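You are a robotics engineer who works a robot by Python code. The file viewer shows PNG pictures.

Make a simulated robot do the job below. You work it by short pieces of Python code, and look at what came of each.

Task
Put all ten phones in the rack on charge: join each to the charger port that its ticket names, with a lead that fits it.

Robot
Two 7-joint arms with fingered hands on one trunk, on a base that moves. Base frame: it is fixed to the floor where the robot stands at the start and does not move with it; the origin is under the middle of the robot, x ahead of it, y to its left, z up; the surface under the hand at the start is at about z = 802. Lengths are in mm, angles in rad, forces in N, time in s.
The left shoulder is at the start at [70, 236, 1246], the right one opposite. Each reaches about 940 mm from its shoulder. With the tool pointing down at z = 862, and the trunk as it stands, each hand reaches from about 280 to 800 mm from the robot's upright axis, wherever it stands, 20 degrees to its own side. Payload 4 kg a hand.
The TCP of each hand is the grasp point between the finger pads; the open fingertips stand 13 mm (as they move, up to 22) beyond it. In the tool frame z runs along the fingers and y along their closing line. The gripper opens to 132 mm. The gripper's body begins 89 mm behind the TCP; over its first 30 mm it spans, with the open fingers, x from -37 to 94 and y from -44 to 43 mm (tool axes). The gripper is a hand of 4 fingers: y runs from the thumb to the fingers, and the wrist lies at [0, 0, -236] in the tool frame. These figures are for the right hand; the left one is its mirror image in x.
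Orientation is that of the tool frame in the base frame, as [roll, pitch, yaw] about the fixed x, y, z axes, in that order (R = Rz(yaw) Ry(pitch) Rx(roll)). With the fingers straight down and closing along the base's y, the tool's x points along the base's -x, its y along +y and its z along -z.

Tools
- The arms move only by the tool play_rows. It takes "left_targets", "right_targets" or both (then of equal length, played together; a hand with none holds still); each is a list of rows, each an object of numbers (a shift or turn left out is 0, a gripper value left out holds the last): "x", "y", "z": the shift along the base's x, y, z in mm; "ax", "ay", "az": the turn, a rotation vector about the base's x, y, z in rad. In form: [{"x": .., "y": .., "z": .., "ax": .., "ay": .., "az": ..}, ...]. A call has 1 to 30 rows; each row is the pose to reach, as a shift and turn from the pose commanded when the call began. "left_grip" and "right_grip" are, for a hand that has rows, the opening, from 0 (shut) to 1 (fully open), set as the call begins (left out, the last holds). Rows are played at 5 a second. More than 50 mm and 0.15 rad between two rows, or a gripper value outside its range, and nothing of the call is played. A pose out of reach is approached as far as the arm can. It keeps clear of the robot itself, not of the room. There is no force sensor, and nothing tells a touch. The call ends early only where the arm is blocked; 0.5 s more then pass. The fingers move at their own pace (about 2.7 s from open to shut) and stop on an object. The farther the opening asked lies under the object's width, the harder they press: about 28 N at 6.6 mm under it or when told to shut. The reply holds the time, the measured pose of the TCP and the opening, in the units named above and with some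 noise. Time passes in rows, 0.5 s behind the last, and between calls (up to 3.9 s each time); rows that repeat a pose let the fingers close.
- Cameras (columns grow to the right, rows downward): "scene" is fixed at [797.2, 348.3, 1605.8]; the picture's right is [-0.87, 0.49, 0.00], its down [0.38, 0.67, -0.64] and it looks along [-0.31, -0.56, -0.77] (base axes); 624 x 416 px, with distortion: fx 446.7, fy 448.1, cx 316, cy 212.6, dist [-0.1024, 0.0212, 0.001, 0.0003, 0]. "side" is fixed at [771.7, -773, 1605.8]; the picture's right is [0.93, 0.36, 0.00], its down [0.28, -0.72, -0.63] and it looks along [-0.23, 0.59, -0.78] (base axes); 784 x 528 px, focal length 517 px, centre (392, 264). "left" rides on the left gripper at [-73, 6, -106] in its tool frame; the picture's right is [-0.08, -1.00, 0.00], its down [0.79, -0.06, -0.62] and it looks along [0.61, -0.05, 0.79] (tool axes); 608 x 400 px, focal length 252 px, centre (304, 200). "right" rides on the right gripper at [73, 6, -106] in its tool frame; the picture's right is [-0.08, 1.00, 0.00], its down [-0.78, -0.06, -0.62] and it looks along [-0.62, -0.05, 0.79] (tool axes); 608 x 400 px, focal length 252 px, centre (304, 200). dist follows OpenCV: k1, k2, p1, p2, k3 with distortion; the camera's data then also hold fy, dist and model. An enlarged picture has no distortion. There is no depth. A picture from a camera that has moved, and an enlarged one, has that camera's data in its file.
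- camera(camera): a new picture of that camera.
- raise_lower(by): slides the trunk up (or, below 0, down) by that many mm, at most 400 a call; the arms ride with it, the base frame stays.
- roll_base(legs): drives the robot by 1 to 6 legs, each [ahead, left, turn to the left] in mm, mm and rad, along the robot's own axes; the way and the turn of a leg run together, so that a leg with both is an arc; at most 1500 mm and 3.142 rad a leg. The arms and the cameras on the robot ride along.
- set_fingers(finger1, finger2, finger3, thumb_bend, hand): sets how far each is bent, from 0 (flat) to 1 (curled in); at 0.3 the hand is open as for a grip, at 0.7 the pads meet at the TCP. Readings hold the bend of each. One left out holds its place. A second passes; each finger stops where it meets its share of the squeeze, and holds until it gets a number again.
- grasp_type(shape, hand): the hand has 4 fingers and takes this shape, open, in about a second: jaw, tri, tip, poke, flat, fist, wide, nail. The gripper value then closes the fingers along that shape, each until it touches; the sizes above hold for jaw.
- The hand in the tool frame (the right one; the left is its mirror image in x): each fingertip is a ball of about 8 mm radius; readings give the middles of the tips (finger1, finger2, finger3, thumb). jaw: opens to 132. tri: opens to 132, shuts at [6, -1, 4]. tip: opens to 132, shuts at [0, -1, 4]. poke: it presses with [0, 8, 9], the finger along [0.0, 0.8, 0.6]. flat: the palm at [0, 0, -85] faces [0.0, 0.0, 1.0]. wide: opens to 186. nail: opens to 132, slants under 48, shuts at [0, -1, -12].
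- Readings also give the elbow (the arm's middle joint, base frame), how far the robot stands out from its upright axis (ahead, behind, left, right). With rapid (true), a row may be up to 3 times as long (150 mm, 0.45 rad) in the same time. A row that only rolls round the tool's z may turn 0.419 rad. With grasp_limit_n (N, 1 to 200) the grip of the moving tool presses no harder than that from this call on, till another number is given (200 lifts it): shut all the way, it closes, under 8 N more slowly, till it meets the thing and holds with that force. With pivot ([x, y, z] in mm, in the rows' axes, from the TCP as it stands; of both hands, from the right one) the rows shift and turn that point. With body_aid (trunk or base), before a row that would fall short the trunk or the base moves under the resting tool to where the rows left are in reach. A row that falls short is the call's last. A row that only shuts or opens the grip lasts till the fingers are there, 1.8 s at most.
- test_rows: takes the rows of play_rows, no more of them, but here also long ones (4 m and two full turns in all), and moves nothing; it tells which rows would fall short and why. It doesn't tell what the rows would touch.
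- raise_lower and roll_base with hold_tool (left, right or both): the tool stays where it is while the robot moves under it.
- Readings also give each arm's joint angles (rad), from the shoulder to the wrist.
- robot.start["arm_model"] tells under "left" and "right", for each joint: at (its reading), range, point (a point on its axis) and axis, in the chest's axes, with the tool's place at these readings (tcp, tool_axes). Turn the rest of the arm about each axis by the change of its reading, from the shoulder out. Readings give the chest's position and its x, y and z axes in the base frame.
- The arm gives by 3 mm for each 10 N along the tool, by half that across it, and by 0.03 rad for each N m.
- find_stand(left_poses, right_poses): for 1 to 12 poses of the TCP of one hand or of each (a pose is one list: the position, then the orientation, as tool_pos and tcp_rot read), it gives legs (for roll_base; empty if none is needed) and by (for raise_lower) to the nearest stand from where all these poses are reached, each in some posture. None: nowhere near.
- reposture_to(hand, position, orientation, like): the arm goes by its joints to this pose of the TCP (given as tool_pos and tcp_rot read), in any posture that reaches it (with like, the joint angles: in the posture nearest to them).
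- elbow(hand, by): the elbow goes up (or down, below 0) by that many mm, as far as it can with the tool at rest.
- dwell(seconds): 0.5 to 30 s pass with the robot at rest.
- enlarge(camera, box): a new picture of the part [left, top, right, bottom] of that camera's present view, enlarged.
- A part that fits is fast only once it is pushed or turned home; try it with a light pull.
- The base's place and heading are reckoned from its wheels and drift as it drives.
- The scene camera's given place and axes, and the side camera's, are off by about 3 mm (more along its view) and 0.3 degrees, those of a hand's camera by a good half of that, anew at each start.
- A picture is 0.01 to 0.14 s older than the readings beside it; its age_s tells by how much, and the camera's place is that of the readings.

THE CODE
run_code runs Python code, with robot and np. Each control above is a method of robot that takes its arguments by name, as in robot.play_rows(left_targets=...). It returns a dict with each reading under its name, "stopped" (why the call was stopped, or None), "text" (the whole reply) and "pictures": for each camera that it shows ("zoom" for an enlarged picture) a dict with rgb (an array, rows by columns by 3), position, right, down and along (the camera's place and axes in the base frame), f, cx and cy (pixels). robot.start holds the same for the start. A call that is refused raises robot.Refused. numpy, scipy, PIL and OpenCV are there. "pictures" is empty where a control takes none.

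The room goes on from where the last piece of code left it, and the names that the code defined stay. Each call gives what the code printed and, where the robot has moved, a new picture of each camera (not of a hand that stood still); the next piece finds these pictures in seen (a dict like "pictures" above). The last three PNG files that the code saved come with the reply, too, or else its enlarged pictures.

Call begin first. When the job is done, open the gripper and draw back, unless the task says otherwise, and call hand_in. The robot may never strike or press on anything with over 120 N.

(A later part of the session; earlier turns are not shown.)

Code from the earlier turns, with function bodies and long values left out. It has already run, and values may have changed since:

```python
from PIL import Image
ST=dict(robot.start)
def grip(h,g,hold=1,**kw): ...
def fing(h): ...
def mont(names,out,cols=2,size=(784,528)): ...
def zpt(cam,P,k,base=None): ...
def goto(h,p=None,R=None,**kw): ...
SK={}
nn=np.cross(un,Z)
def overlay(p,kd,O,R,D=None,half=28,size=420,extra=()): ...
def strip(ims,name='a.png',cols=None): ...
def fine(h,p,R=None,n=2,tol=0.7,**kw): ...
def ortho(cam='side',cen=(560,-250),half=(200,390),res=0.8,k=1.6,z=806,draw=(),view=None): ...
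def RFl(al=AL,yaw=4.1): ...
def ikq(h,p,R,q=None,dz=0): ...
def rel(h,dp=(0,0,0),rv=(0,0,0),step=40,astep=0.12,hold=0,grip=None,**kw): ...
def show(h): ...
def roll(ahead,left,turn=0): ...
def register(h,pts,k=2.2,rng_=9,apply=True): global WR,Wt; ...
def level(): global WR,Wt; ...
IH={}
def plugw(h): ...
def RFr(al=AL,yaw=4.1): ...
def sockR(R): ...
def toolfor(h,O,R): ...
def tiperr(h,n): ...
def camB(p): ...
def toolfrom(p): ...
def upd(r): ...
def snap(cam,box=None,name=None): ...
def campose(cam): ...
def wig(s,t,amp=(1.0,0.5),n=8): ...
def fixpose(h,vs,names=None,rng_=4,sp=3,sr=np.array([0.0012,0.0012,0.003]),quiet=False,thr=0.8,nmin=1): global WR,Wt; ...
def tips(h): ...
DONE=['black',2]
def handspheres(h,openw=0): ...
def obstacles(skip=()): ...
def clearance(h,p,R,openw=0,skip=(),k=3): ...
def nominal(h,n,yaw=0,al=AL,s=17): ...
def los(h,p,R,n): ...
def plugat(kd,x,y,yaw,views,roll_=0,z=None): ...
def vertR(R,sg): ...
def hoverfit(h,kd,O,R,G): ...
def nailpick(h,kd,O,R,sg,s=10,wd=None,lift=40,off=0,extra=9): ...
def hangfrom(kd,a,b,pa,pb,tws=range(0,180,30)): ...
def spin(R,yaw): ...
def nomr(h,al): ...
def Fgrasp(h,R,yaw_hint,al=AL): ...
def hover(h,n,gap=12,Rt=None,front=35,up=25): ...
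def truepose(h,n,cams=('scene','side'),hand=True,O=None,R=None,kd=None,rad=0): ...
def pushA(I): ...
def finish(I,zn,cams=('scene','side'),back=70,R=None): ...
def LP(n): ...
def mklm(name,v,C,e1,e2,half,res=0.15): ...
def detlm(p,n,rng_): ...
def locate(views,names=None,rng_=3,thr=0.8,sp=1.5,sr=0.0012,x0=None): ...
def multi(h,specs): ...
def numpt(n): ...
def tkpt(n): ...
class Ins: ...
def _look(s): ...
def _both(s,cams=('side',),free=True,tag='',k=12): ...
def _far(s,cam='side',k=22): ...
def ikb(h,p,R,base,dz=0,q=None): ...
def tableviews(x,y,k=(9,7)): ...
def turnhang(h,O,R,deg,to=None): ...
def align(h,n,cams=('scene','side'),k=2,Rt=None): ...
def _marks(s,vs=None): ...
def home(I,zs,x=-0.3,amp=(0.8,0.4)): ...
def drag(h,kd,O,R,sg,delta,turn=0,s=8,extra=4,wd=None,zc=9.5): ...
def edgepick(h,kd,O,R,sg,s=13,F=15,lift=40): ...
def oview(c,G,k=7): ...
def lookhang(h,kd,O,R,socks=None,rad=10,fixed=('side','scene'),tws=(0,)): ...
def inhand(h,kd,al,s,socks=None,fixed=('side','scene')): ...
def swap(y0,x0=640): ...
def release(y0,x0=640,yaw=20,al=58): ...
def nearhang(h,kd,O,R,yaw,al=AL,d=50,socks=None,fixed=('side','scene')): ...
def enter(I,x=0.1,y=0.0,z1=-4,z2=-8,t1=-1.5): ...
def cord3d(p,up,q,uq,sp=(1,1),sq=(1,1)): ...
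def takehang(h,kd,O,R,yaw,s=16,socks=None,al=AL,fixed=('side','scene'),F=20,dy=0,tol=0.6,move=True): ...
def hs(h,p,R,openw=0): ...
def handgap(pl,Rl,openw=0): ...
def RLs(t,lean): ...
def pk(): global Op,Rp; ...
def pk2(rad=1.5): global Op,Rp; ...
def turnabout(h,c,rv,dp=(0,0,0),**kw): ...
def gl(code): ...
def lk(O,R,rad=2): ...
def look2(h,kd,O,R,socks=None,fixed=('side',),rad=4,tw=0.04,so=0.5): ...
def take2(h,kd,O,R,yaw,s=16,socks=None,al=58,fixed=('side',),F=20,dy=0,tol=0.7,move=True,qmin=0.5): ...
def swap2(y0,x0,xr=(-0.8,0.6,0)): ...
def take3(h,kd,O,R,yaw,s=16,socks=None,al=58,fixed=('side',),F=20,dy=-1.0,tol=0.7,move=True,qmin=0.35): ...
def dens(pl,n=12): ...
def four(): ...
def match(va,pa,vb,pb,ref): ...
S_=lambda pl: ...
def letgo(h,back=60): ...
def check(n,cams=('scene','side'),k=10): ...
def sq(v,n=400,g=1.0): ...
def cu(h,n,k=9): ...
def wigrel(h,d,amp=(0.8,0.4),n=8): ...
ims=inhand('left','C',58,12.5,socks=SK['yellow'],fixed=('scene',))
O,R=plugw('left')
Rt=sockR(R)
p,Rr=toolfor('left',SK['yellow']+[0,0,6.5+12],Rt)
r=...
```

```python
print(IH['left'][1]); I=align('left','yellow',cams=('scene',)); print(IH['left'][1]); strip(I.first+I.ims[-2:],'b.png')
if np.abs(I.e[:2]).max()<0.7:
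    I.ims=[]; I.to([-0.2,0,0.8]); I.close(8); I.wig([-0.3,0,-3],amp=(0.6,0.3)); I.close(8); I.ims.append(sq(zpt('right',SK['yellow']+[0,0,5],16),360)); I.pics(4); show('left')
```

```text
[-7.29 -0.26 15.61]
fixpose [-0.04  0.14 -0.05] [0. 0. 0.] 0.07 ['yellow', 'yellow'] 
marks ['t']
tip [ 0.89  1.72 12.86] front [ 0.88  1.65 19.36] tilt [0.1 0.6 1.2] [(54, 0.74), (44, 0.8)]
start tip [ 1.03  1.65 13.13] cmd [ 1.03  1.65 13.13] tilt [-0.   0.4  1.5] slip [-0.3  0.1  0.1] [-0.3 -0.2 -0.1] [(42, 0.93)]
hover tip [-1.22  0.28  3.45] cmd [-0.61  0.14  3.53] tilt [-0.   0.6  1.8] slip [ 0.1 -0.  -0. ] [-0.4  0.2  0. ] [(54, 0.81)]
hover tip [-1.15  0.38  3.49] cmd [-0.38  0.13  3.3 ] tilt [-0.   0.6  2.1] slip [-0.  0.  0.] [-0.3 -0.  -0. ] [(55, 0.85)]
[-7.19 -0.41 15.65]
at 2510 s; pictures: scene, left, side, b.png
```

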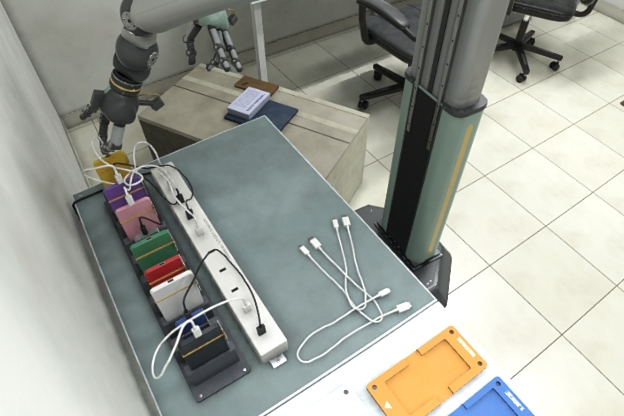

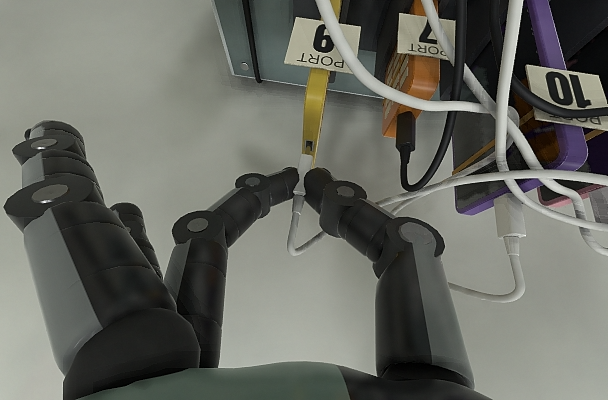

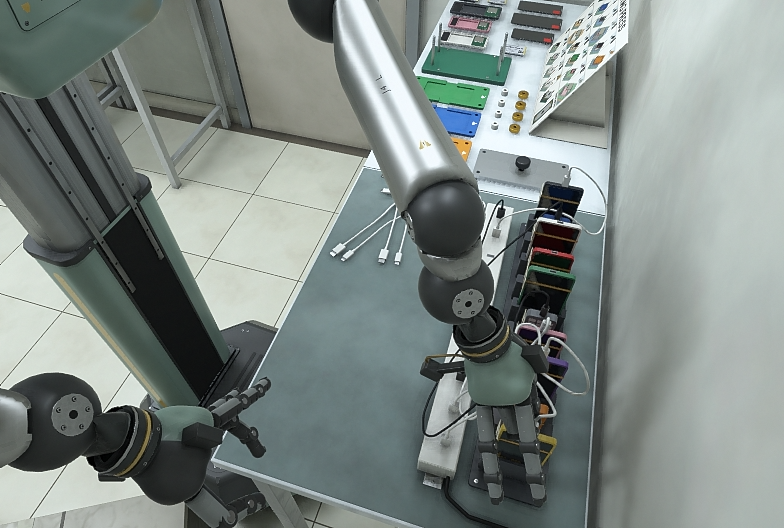

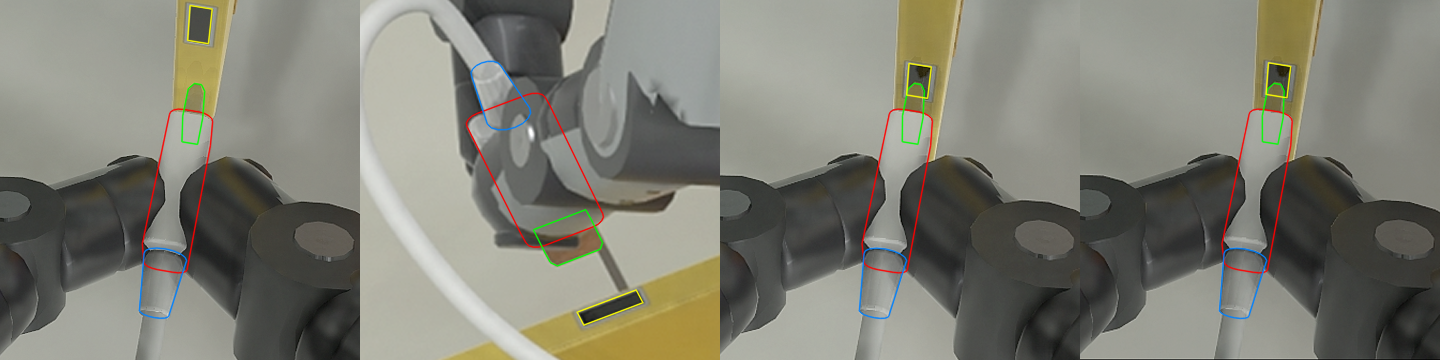

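```python
import inspect
import glob,re,ast
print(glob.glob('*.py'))
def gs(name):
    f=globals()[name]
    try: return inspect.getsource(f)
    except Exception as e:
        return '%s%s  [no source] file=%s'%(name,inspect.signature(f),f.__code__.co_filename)
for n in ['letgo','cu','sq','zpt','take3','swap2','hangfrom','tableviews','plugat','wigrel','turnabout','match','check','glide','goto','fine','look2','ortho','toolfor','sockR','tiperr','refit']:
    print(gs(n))
```

```text
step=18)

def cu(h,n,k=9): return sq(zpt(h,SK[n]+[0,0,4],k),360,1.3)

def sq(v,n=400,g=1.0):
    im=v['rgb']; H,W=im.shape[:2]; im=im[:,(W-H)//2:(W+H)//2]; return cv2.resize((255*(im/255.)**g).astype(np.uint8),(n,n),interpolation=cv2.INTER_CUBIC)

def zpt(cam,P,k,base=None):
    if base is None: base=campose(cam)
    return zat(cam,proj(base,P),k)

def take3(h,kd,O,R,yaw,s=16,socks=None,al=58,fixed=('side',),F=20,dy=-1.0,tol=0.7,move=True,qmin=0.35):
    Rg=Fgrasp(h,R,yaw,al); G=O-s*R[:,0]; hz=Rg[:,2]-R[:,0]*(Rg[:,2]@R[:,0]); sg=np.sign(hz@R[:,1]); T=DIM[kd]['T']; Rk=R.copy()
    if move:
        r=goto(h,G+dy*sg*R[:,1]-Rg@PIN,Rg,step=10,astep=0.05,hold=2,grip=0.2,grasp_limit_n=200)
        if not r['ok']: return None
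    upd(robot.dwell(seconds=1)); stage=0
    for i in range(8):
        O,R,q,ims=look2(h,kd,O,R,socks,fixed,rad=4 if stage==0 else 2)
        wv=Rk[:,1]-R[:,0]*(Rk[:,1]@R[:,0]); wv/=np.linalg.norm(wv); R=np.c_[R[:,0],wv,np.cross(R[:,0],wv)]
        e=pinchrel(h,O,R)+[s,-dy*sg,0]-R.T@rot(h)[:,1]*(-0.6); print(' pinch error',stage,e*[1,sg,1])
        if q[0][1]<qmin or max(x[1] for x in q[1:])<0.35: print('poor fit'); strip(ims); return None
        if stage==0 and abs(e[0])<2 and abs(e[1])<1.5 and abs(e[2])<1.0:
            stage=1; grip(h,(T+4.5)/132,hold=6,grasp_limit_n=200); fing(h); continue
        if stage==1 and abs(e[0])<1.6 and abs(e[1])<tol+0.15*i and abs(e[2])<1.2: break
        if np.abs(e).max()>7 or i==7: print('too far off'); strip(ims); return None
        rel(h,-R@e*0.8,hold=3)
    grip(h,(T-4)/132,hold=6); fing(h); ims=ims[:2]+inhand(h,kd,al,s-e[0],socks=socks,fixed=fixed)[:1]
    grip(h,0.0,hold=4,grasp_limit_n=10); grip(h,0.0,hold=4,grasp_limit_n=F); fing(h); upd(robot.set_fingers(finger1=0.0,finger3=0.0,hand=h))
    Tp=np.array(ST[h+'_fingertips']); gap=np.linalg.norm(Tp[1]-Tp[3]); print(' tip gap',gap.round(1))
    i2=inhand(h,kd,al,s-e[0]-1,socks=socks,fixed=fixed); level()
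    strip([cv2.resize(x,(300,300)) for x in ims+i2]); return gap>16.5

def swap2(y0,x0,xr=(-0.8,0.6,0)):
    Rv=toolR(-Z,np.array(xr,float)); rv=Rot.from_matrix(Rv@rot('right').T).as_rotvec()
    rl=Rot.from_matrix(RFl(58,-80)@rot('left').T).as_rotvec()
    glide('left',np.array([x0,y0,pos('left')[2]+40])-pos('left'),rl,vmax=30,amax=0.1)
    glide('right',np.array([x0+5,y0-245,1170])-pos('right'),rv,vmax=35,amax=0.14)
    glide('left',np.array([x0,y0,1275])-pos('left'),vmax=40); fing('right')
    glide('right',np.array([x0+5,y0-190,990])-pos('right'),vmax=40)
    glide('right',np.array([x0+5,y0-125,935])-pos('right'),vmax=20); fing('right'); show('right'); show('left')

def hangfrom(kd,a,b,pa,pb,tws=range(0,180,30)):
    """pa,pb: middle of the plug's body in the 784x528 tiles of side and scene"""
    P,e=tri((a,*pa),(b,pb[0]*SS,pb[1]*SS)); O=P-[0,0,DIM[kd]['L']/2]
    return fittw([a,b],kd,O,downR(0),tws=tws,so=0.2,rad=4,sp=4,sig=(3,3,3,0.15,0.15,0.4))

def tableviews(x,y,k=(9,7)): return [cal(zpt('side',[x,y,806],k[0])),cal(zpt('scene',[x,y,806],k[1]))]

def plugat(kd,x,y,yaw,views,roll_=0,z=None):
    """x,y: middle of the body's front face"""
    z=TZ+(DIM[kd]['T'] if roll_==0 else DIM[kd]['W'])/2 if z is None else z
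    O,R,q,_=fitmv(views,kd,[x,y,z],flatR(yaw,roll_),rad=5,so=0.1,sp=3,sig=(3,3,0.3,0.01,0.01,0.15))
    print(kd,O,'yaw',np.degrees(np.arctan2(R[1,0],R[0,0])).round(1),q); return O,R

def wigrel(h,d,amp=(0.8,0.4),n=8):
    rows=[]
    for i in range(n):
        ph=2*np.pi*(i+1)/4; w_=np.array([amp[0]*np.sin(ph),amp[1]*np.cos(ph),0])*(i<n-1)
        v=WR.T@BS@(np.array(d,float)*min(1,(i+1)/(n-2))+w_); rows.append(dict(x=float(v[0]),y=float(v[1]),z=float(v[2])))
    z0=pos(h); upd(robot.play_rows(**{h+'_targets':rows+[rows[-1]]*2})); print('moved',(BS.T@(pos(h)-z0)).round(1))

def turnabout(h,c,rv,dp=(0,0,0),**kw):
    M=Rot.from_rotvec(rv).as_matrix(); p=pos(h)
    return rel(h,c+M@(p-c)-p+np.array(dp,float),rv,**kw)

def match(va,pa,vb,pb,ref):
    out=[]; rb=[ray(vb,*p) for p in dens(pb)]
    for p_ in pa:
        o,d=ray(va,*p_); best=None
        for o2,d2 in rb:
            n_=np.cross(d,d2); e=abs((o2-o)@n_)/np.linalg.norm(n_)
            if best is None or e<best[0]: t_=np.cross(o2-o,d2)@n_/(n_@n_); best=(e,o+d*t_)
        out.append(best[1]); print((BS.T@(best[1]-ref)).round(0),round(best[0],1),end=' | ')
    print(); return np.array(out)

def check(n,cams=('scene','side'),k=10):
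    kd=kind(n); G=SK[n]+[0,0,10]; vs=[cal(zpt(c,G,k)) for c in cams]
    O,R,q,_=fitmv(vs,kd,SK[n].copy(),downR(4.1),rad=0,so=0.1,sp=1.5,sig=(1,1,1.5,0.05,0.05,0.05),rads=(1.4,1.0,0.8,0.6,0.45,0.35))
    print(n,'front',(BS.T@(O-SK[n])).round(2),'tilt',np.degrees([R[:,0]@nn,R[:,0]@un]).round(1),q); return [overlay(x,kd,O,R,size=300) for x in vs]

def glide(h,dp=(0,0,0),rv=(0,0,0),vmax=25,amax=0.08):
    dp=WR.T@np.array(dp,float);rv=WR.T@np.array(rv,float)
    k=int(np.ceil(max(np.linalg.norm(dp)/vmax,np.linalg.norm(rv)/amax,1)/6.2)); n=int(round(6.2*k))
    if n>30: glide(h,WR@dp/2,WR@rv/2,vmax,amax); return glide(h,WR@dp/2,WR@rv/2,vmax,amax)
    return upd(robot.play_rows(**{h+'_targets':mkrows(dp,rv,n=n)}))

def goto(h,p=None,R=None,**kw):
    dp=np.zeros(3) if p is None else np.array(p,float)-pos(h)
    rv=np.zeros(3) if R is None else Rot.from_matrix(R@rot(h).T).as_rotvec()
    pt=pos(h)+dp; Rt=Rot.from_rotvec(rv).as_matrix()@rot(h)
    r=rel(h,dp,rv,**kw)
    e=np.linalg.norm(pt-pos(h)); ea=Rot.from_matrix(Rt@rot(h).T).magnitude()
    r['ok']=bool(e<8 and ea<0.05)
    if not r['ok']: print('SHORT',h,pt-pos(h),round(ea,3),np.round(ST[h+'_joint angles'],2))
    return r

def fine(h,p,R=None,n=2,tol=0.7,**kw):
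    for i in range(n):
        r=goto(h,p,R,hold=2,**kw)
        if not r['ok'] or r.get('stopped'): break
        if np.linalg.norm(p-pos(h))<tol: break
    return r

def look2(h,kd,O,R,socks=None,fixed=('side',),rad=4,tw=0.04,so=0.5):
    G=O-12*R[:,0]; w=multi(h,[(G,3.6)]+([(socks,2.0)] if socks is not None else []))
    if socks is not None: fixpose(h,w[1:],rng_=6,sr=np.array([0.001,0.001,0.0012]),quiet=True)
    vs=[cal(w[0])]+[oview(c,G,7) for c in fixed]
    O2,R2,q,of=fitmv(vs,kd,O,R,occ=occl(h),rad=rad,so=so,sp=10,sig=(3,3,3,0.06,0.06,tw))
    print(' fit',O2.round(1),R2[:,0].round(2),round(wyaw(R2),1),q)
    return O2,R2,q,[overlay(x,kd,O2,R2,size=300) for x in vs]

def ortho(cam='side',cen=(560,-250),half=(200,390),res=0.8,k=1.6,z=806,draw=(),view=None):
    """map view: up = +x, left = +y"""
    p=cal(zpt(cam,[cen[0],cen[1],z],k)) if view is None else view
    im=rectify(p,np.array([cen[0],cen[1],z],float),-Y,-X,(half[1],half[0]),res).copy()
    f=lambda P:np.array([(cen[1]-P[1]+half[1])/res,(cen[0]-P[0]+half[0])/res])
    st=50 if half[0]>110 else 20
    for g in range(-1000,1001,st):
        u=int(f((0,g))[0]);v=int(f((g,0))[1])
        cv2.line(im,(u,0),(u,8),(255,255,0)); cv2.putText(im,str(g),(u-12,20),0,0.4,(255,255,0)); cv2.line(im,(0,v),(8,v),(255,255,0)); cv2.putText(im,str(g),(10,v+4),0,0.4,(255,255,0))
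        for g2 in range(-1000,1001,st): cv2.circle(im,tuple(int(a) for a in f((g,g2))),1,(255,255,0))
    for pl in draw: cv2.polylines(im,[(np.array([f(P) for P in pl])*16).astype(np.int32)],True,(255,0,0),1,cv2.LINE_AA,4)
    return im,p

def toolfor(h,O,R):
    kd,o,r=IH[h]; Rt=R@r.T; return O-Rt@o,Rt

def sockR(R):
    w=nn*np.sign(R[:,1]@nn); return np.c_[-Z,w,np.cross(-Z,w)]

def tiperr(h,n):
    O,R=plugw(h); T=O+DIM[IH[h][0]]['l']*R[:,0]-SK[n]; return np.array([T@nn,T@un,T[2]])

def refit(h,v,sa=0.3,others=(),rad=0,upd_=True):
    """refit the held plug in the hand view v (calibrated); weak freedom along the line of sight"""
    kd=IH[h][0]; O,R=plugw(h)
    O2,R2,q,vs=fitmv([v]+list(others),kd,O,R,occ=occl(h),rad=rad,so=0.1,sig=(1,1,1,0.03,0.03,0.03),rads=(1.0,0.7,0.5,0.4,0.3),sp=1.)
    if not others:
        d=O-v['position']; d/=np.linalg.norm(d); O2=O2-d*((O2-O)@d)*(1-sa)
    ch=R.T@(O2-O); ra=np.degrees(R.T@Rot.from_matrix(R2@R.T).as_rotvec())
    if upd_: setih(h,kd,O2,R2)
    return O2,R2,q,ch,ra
at 2510 s; pictures: none, as the robot has not moved
```

```python
I.ims=[]
I.meas(tag='hover'); I.close(8)
I.to([0.1,-0.1,1.0]); I.meas(tag='hover'); I.close(8)
I.pics(4)
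```

```text
hover tip [-1.16  0.39  3.47] cmd [-0.58  0.19  3.34] tilt [-0.1  0.6  2.3] slip [ 0. -0. -0.] [-0.1  0.  -0. ] [(54, 0.83)]
hover tip [-0.34  0.06  1.33] cmd [ 0.01 -0.07  1.07] tilt [-0.1  0.7  2.5] slip [-0.  0. -0.] [-0.3  0.1  0. ] [(55, 0.82)]
at 2510 s; pictures: scene, side, a.png
```

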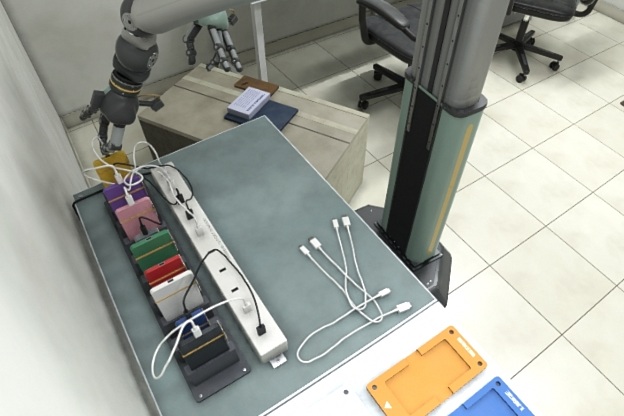

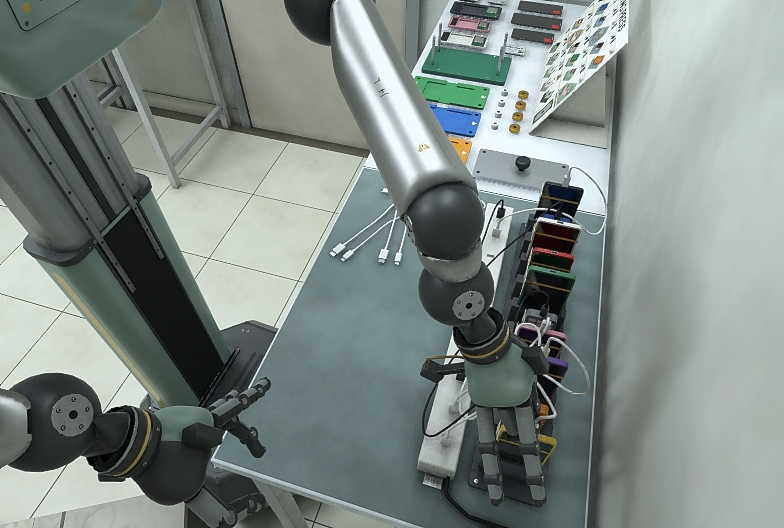

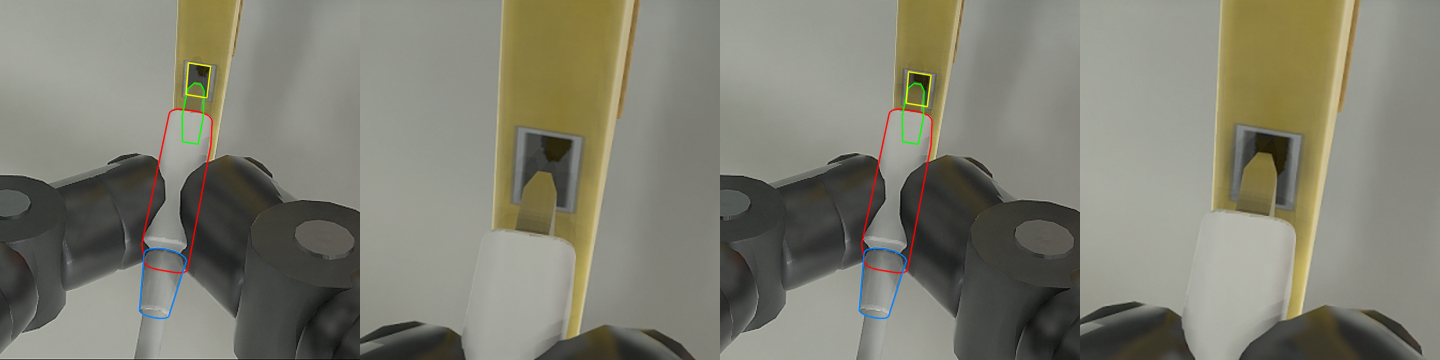

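```python
I.ims=[]
I.wig([0.2,-0.1,-3],amp=(0.6,0.3)); I.meas(False,'enter'); I.close(8)
I.pics(2)
```

```text
enter tip [-0.18  0.15 -0.79] cmd [ 0.2 -0.1 -3. ] tilt [-0.   0.5  2.9] slip [-0.3  0.2  0.2] [-0.4 -0.2 -0.1] [(57, 0.77)]
at 2512 s; pictures: scene, side, a.png
```

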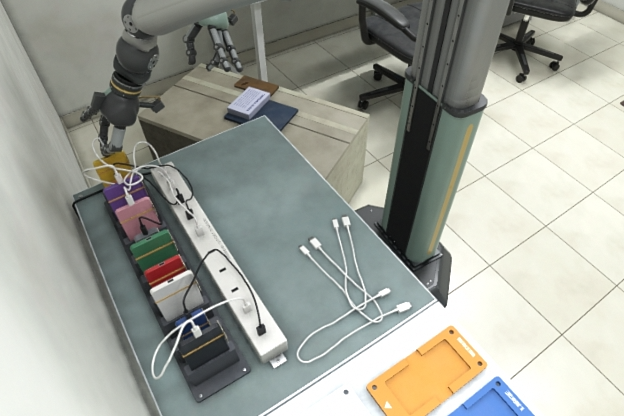

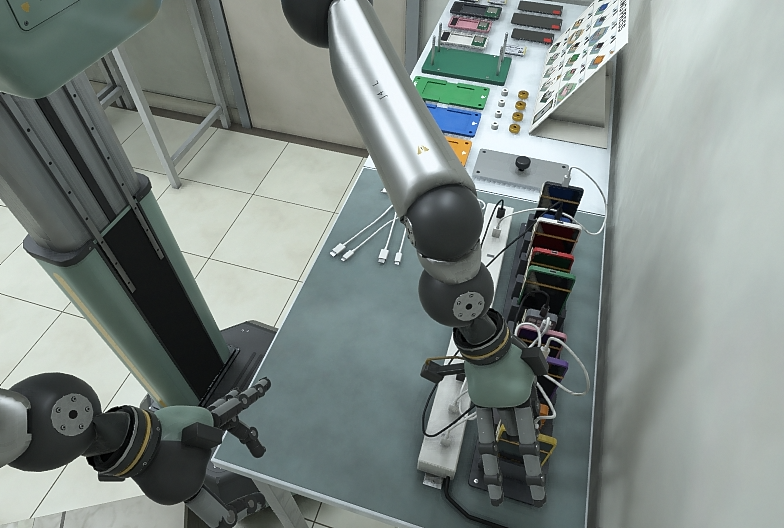

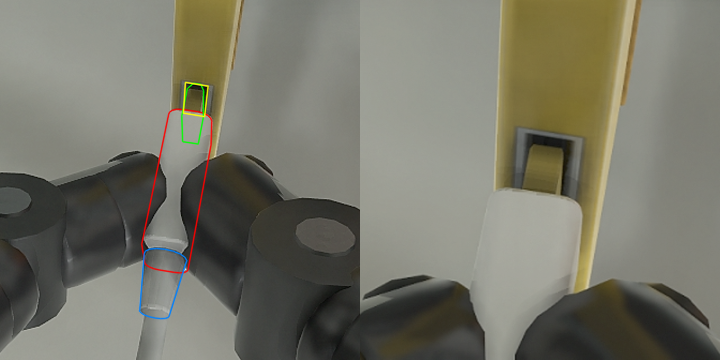

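```python
I.wig([0.2,-0.1,-6],amp=(0.6,0.4)); I.meas(False,'push'); I.close(8)
I.pics(4)
```

```text
push tip [ 0.17  0.1  -2.44] cmd [ 0.2 -0.1 -6. ] tilt [0.1 0.6 3.2] slip [-0.1  0.1  0.1] [-0.3  0.1  0.1] [(56, 0.8)]
at 2515 s; pictures: scene, side, a.png
```

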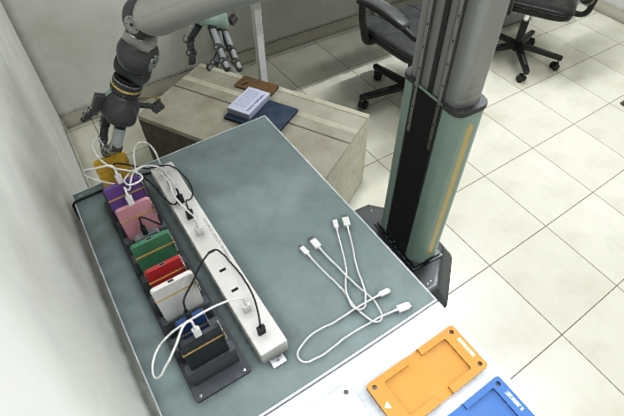

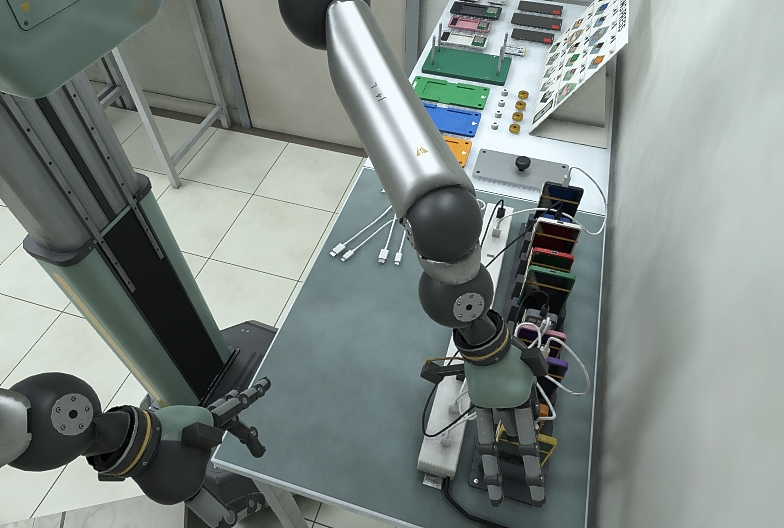

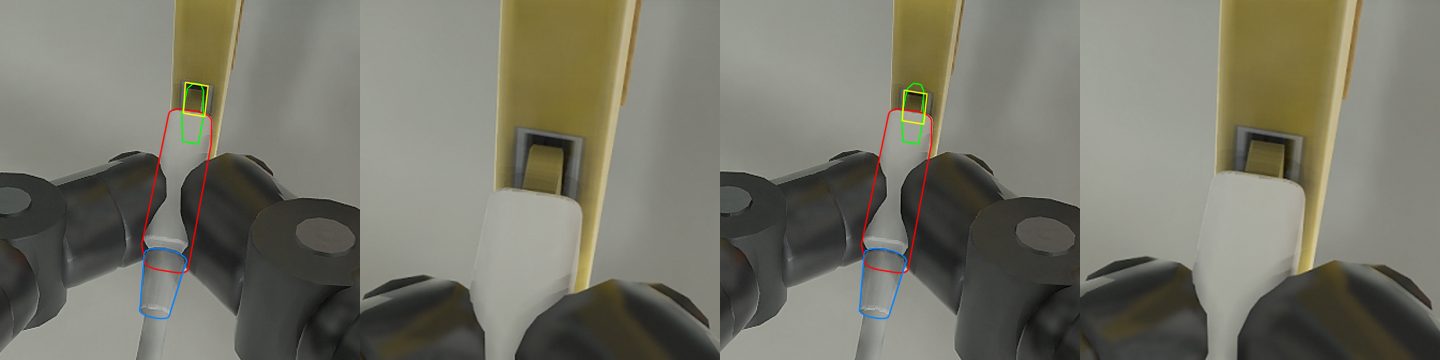

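```python
I.ims=[]
for z in (-9,-12,-14.5):
    I.wig([0.1,-0.1,z],amp=(0.7,0.4)); e=I.meas(False,'push'); I.close(8)
strip(I.ims[1::2]+[I.ims[-2]])
```

```text
fixpose [0. 0. 0.] [0. 0. 0.] 0 [] NOT APPLIED
push tip [ 0.75 -0.2  -4.37] cmd [ 0.1 -0.1 -9. ] tilt [0.4 0.8 3. ] slip [ 0.3 -0.1 -0.1] [0.3 0.3 0.2] [(55, 0.8)]
fixpose [0. 0. 0.] [0. 0. 0.] 0 [] NOT APPLIED
push tip [ 1.39 -0.81 -7.58] cmd [  0.1  -0.1 -12. ] tilt [0.5 0.9 3. ] slip [ 0.1 -0.   0. ] [-0.1  0.1  0.1] [(54, 0.72)]
fixpose [0. 0. 0.] [0. 0. 0.] 0 [] NOT APPLIED
push tip [ 1.34 -0.54 -7.28] cmd [  0.1  -0.1 -14.5] tilt [0.7 1.2 2.7] slip [-0.4  0.2  0.1] [0.1 0.3 0.1] [(55, 0.64)]
at 2521 s; pictures: scene, left, side, a.png
```

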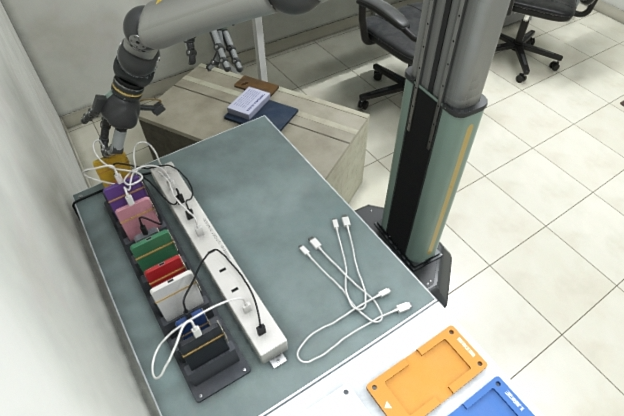

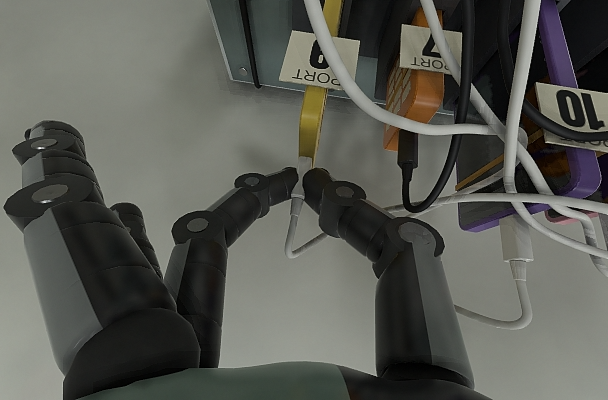

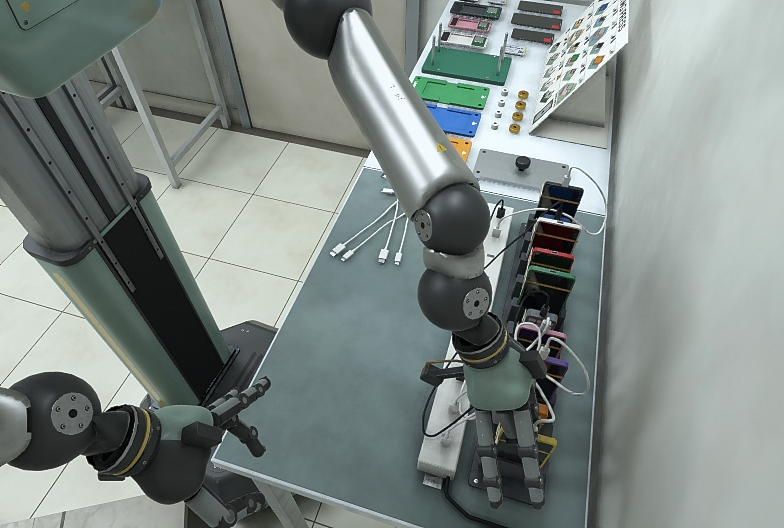

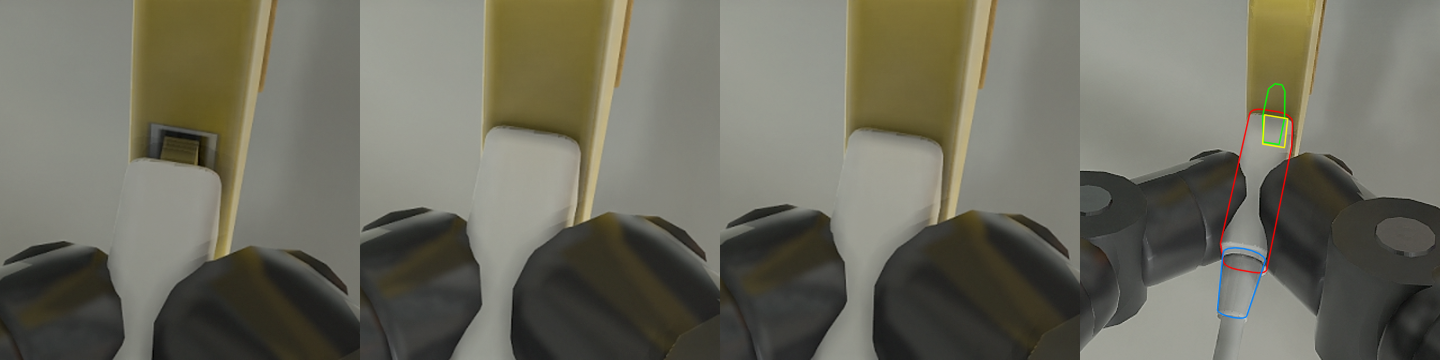

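```python
O=finish(I,-8.0,cams=('scene',)); show('left'); print(DONE)
strip([I.ims[-1],cu('left','yellow'),sq(zpt('left',SK['yellow']+[0,0,6],12),360,1.3),sq(zpt('left',SK['orange']+[0,0,6],10),360,1.3)])
```

```text
light pull: hand rose 4.6
left fingers w 114.3 bend [0.01, 0.63, 0.0, 0.62] tips [[-23.3, 103.0, -12.7], [0.4, 18.2, 5.0], [23.4, 103.6, -13.8], [0.5, -22.3, 3.0]] t 2525.8
fixpose [0. 0. 0.] [0. 0. 0.] 0 [] NOT APPLIED
tip [-0.22  1.04 -6.31] front [-0.21  1.03  0.19] tilt [-0.1  0.1  3. ] [(94, 0.68), (102, 0.64)]
left pos [ 775.7 -467.9 1025.3] z [ 0.53 -0.09 -0.84] x [0.85 0.1  0.53] w 114.3 q [ 1.16 -0.04 -1.48  1.12 -0.99 -0.84  0.9 ] elb [ 522. -160. 1326.] t 2529.0
['black', 2, 1, 'blue', 8, 'grey', 6, 'pink', 7, 'orange', 10, 'purple', 9, 'yellow']
at 2529 s; pictures: scene, left, side, a.png
```

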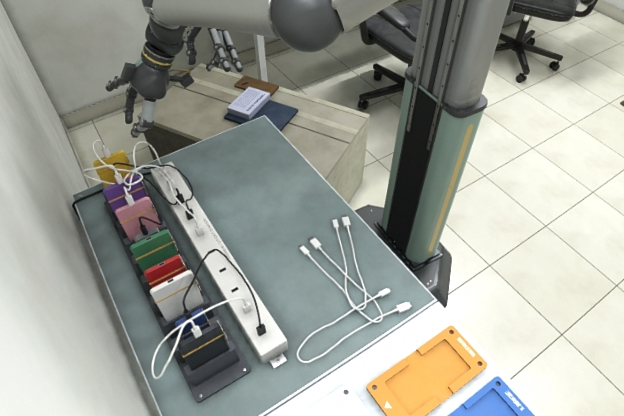

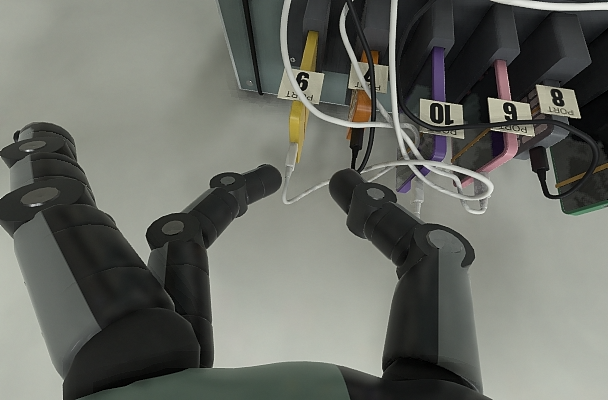

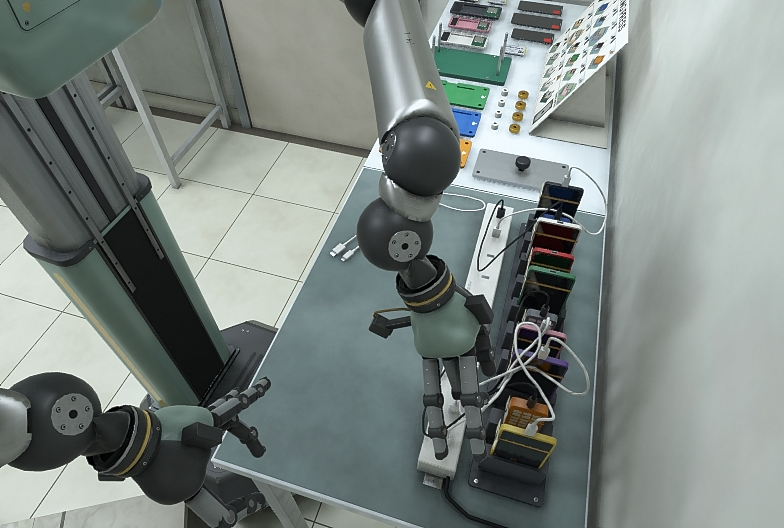

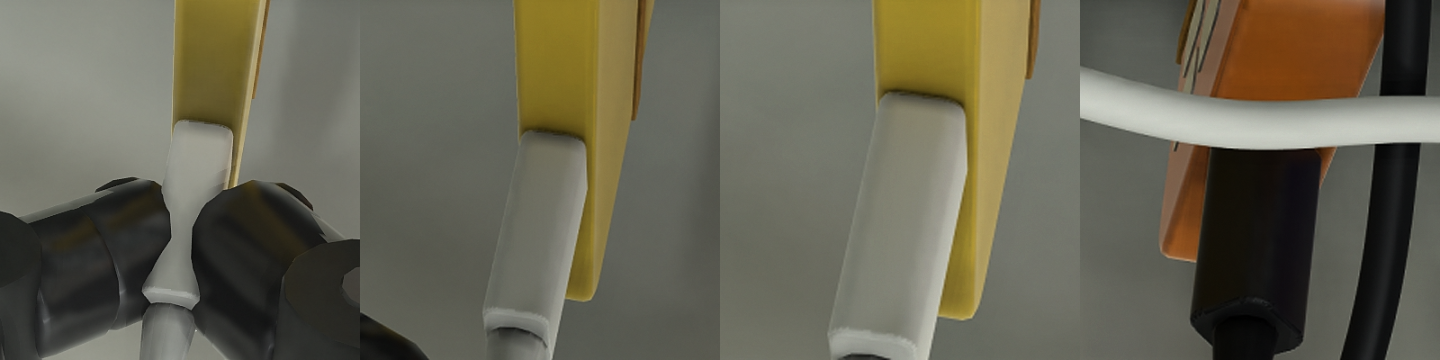

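```python
rel('left',(-50,0,70),step=20)
goto('left',[620,-300,1120],RFl(58,-30),step=30)
r=goto('left',[600,-40,1120],RFl(58,-40),step=35); show('left'); show('right')
print(ST['robot x, y, heading'])
im,p=ortho('side',cen=(560,-60),half=(190,230),res=0.5,k=2.5); Image.fromarray(im).save('a.png')
```

```text
left pos [ 598.8  -39.  1120.6] z [ 0.41 -0.34 -0.85] x [ 0.65 -0.54  0.53] w 114.3 q [ 1.33  1.51 -1.6   2.22 -0.79 -0.14 -0.1 ] elb [ 254.  231. 1448.] t 2535.3
right pos [ 561.  -659.5 1000.5] z [ 0.46  0.26 -0.85] x [-0.74 -0.42 -0.53] w 38.4 q [ 1.26  1.45 -2.02  2.16 -0.31 -0.39 -0.19] elb [ 264. -928. 1426.] t 2535.3
[135.6, -350.9, -0.002]
at 2535 s; pictures: scene, left, side, a.png
```

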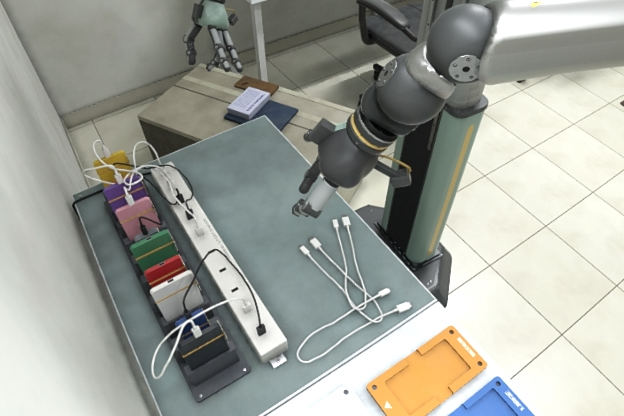

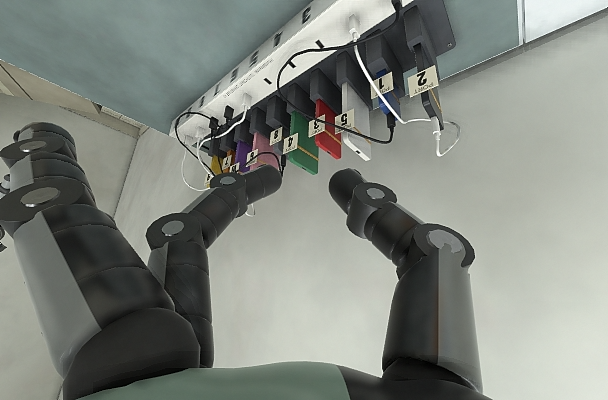

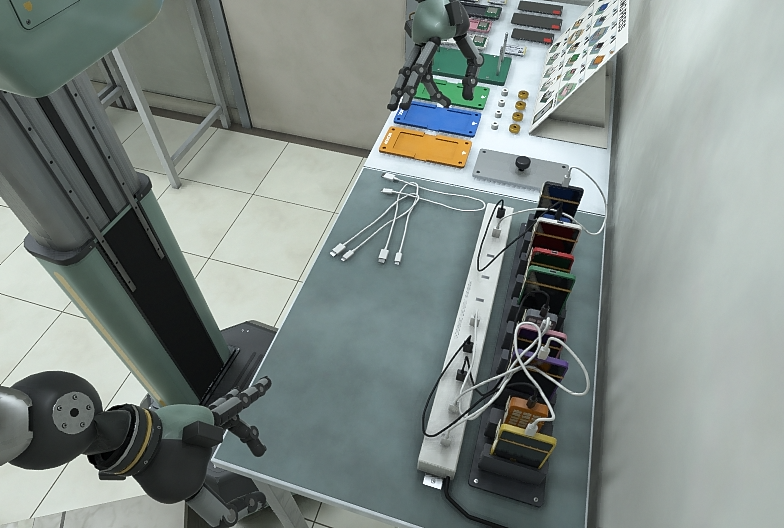

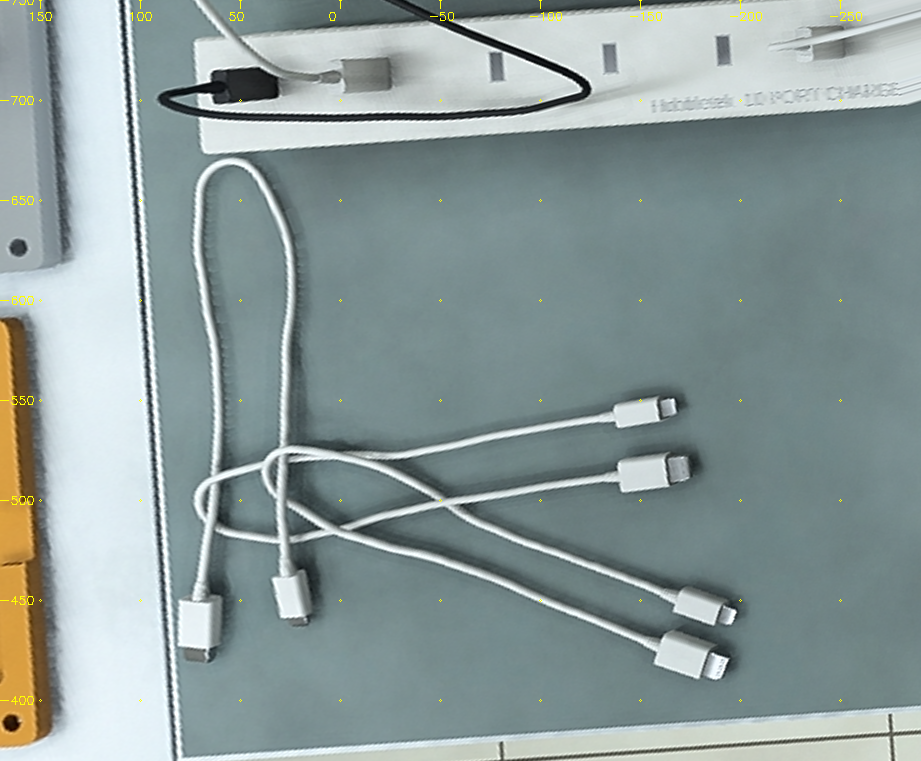

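```python
a,_=ortho('side',cen=(505,5),half=(50,85),res=0.2,k=6)
b,_=ortho('scene',cen=(505,5),half=(50,85),res=0.2,k=6)
Image.fromarray(np.vstack([a,b])).save('a.png')
```

```text
at 2535 s; pictures: a.png
```

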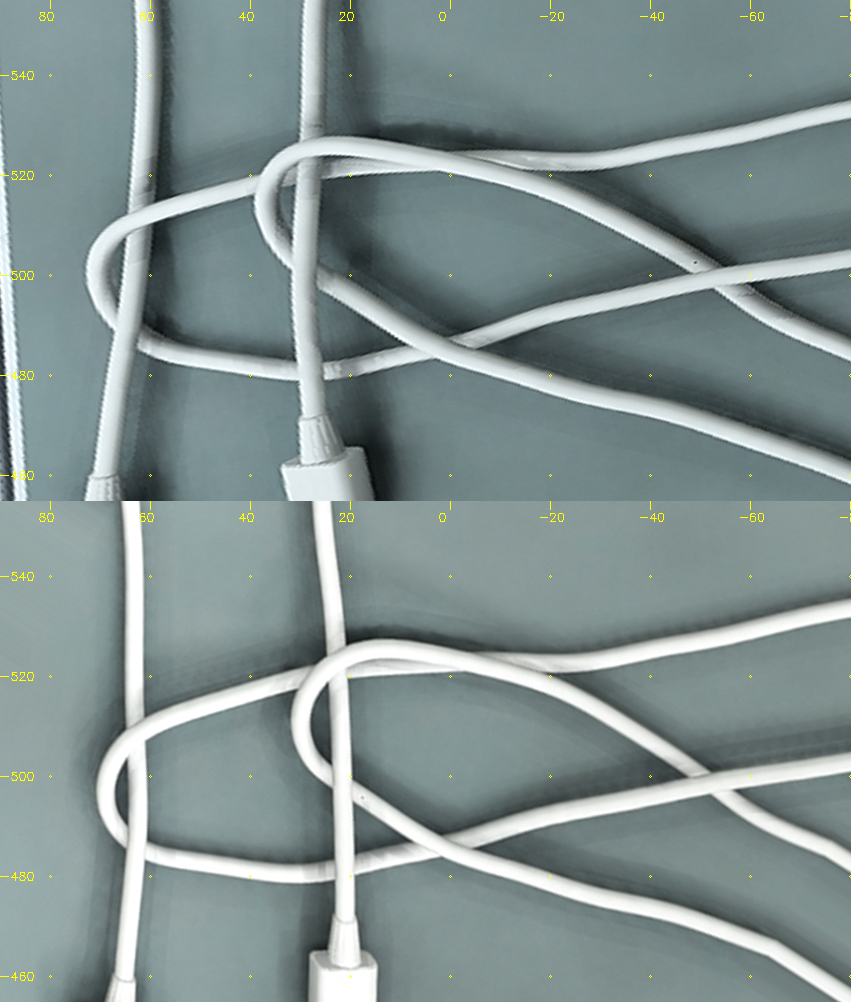

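```python
r=roll(-25,100); r=roll(0,140)
goto('right',[560,-330,1020],RFr(58,30),step=30)
vs=register('right',[SK[4],SK[5],SK['green'],SK['white']],k=4)
tv=tableviews(435,-175)
OA,RA=plugat('A',419,-184,-111,tv); OC,RC=plugat('C',444,-190,-111,tv)
strip([overlay(tv[0],'A',OA,RA,size=360),overlay(tv[1],'A',OA,RA,size=360),overlay(tv[0],'C',OC,RC,size=360),overlay(tv[1],'C',OC,RC,size=360)])
for sg in(1,-1):
    print(sg,ikq('right',OC+[0,0,10],vertR(RC,sg)),ikq('right',OA+[0,0,20],vertR(RA,sg)))
show('right');show('left')
```

```text
base [109.8, -253.4, -0.007]
base [106.8, -111.3, -0.002]
register [0.38 0.67 0.56] [-1.5  0.3  0.1] 0.03 [4, 5, 4, 5, 'white', 'red', 'green', 'white', 'red', 'green']
A [ 419.78 -184.    806.68] yaw -109.0 [(124, 0.08), (118, 0.81)]
C [ 443.68 -190.77  805.28] yaw -109.5 [(106, 0.35), (100, 0.92)]
1 (array([ 0.77,  0.45, -1.64,  1.6 , -1.1 , -0.71, -0.23]), np.float64(0.0), 0.36, array([ 403., -461., 1227.])) (array([ 0.8 ,  0.44, -1.71,  1.68, -1.13, -0.73, -0.12]), np.float64(0.0), 0.34, array([ 409., -459., 1232.]))
-1 (array([-0.09,  0.15, -0.43,  1.64, -0.88, -1.44,  1.66]), np.float64(0.0), 0.55, array([ 172., -380., 1116.])) (array([-0.16,  0.15, -0.43,  1.73, -0.85, -1.48,  1.63]), np.float64(0.0), 0.52, array([ 148., -378., 1117.]))
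right pos [ 560.2 -333.4 1020.2] z [ 0.46  0.26 -0.85] x [-0.74 -0.42 -0.53] w 38.4 q [ 1.28  1.23 -1.94  2.22 -0.45 -0.58  0.05] elb [ 313. -666. 1409.] t 2540.3
left pos [ 574.4  200.4 1119.7] z [ 0.41 -0.34 -0.85] x [ 0.65 -0.54  0.53] w 114.3 q [ 1.33  1.52 -1.6   2.22 -0.79 -0.14 -0.1 ] elb [ 228.  471. 1448.] t 2540.3
at 2540 s; pictures: scene, right, left, side, a.png
```

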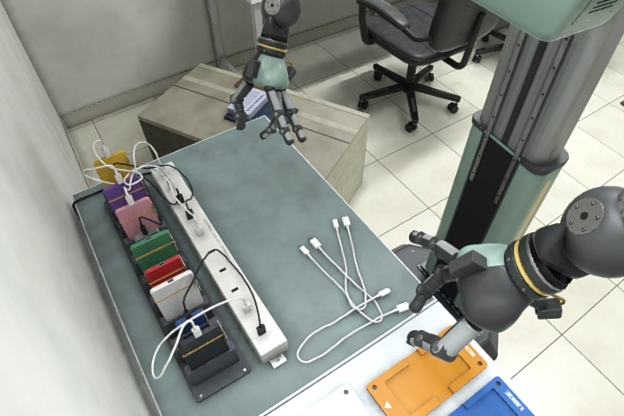

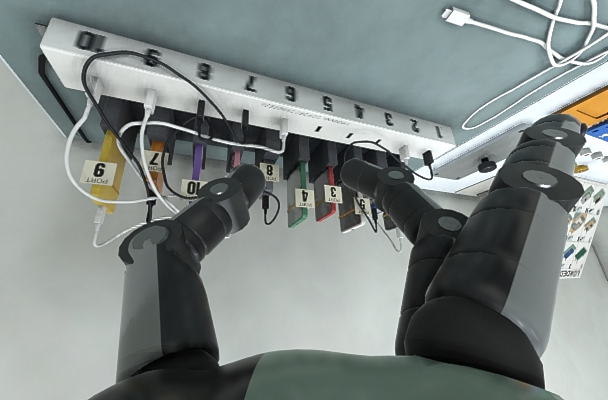

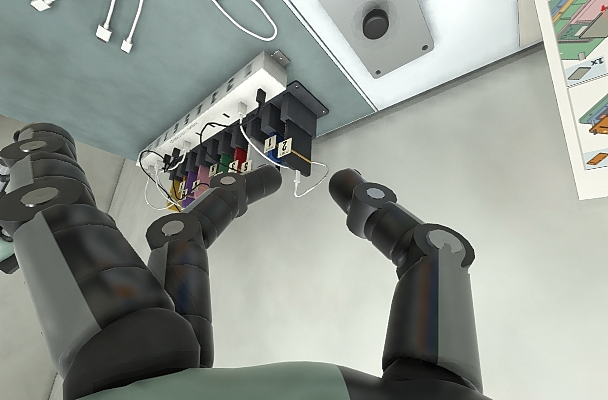

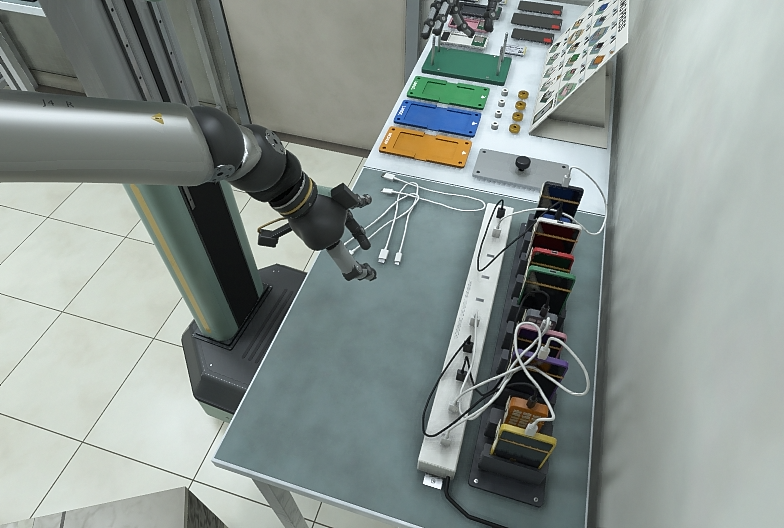

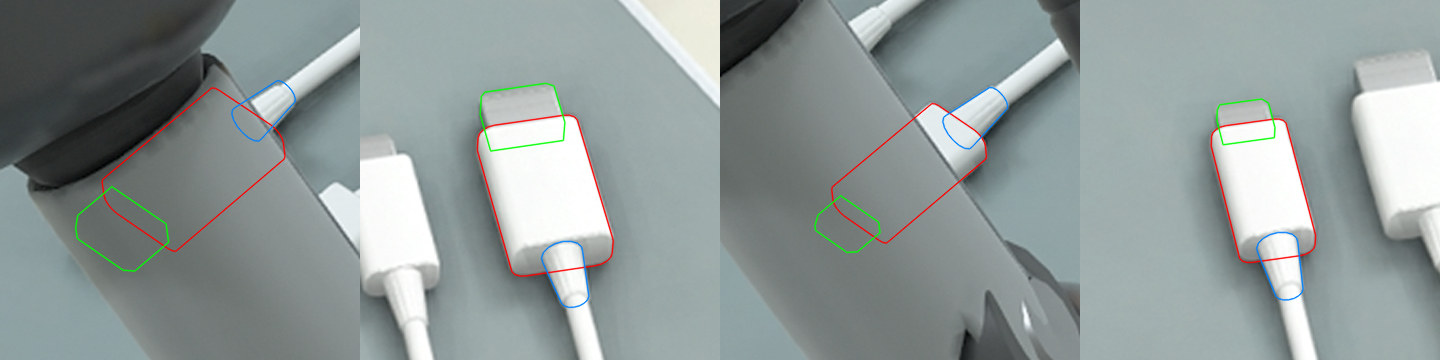

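```python
Rg=vertR(RC,1)
r=goto('right',[OC[0]+10,OC[1]-20,930],Rg,step=30,astep=0.12); show('right')
if r['ok']:
    res=drag('right','C',OC,RC,1,delta=np.array([35.,-6,0]),turn=14,s=7,extra=4); print(res)
```

```text
right pos [ 454.3 -206.4  930.2] z [ 0.  0. -1.] x [-0.34 -0.94 -0.  ] w 38.4 q [ 1.31  0.44 -2.03  1.97 -1.11 -0.44  0.25] elb [ 489. -472. 1363.] t 2542.9
 hover fit [ 445.54 -189.58  805.28] moved [ 1.9  1.2 -0. ] yaw -109.2 [(98, 0.95)]
 down err [1.52 0.66 2.3 ]
 width 4.6
(array([ 482.21, -195.94,  805.28]), array([[-0.09,  1.  ,  0.  ],
       [-1.  , -0.09, -0.  ],
       [-0.  , -0.  ,  1.  ]]))
at 2560 s; pictures: scene, right, side, a.png
```

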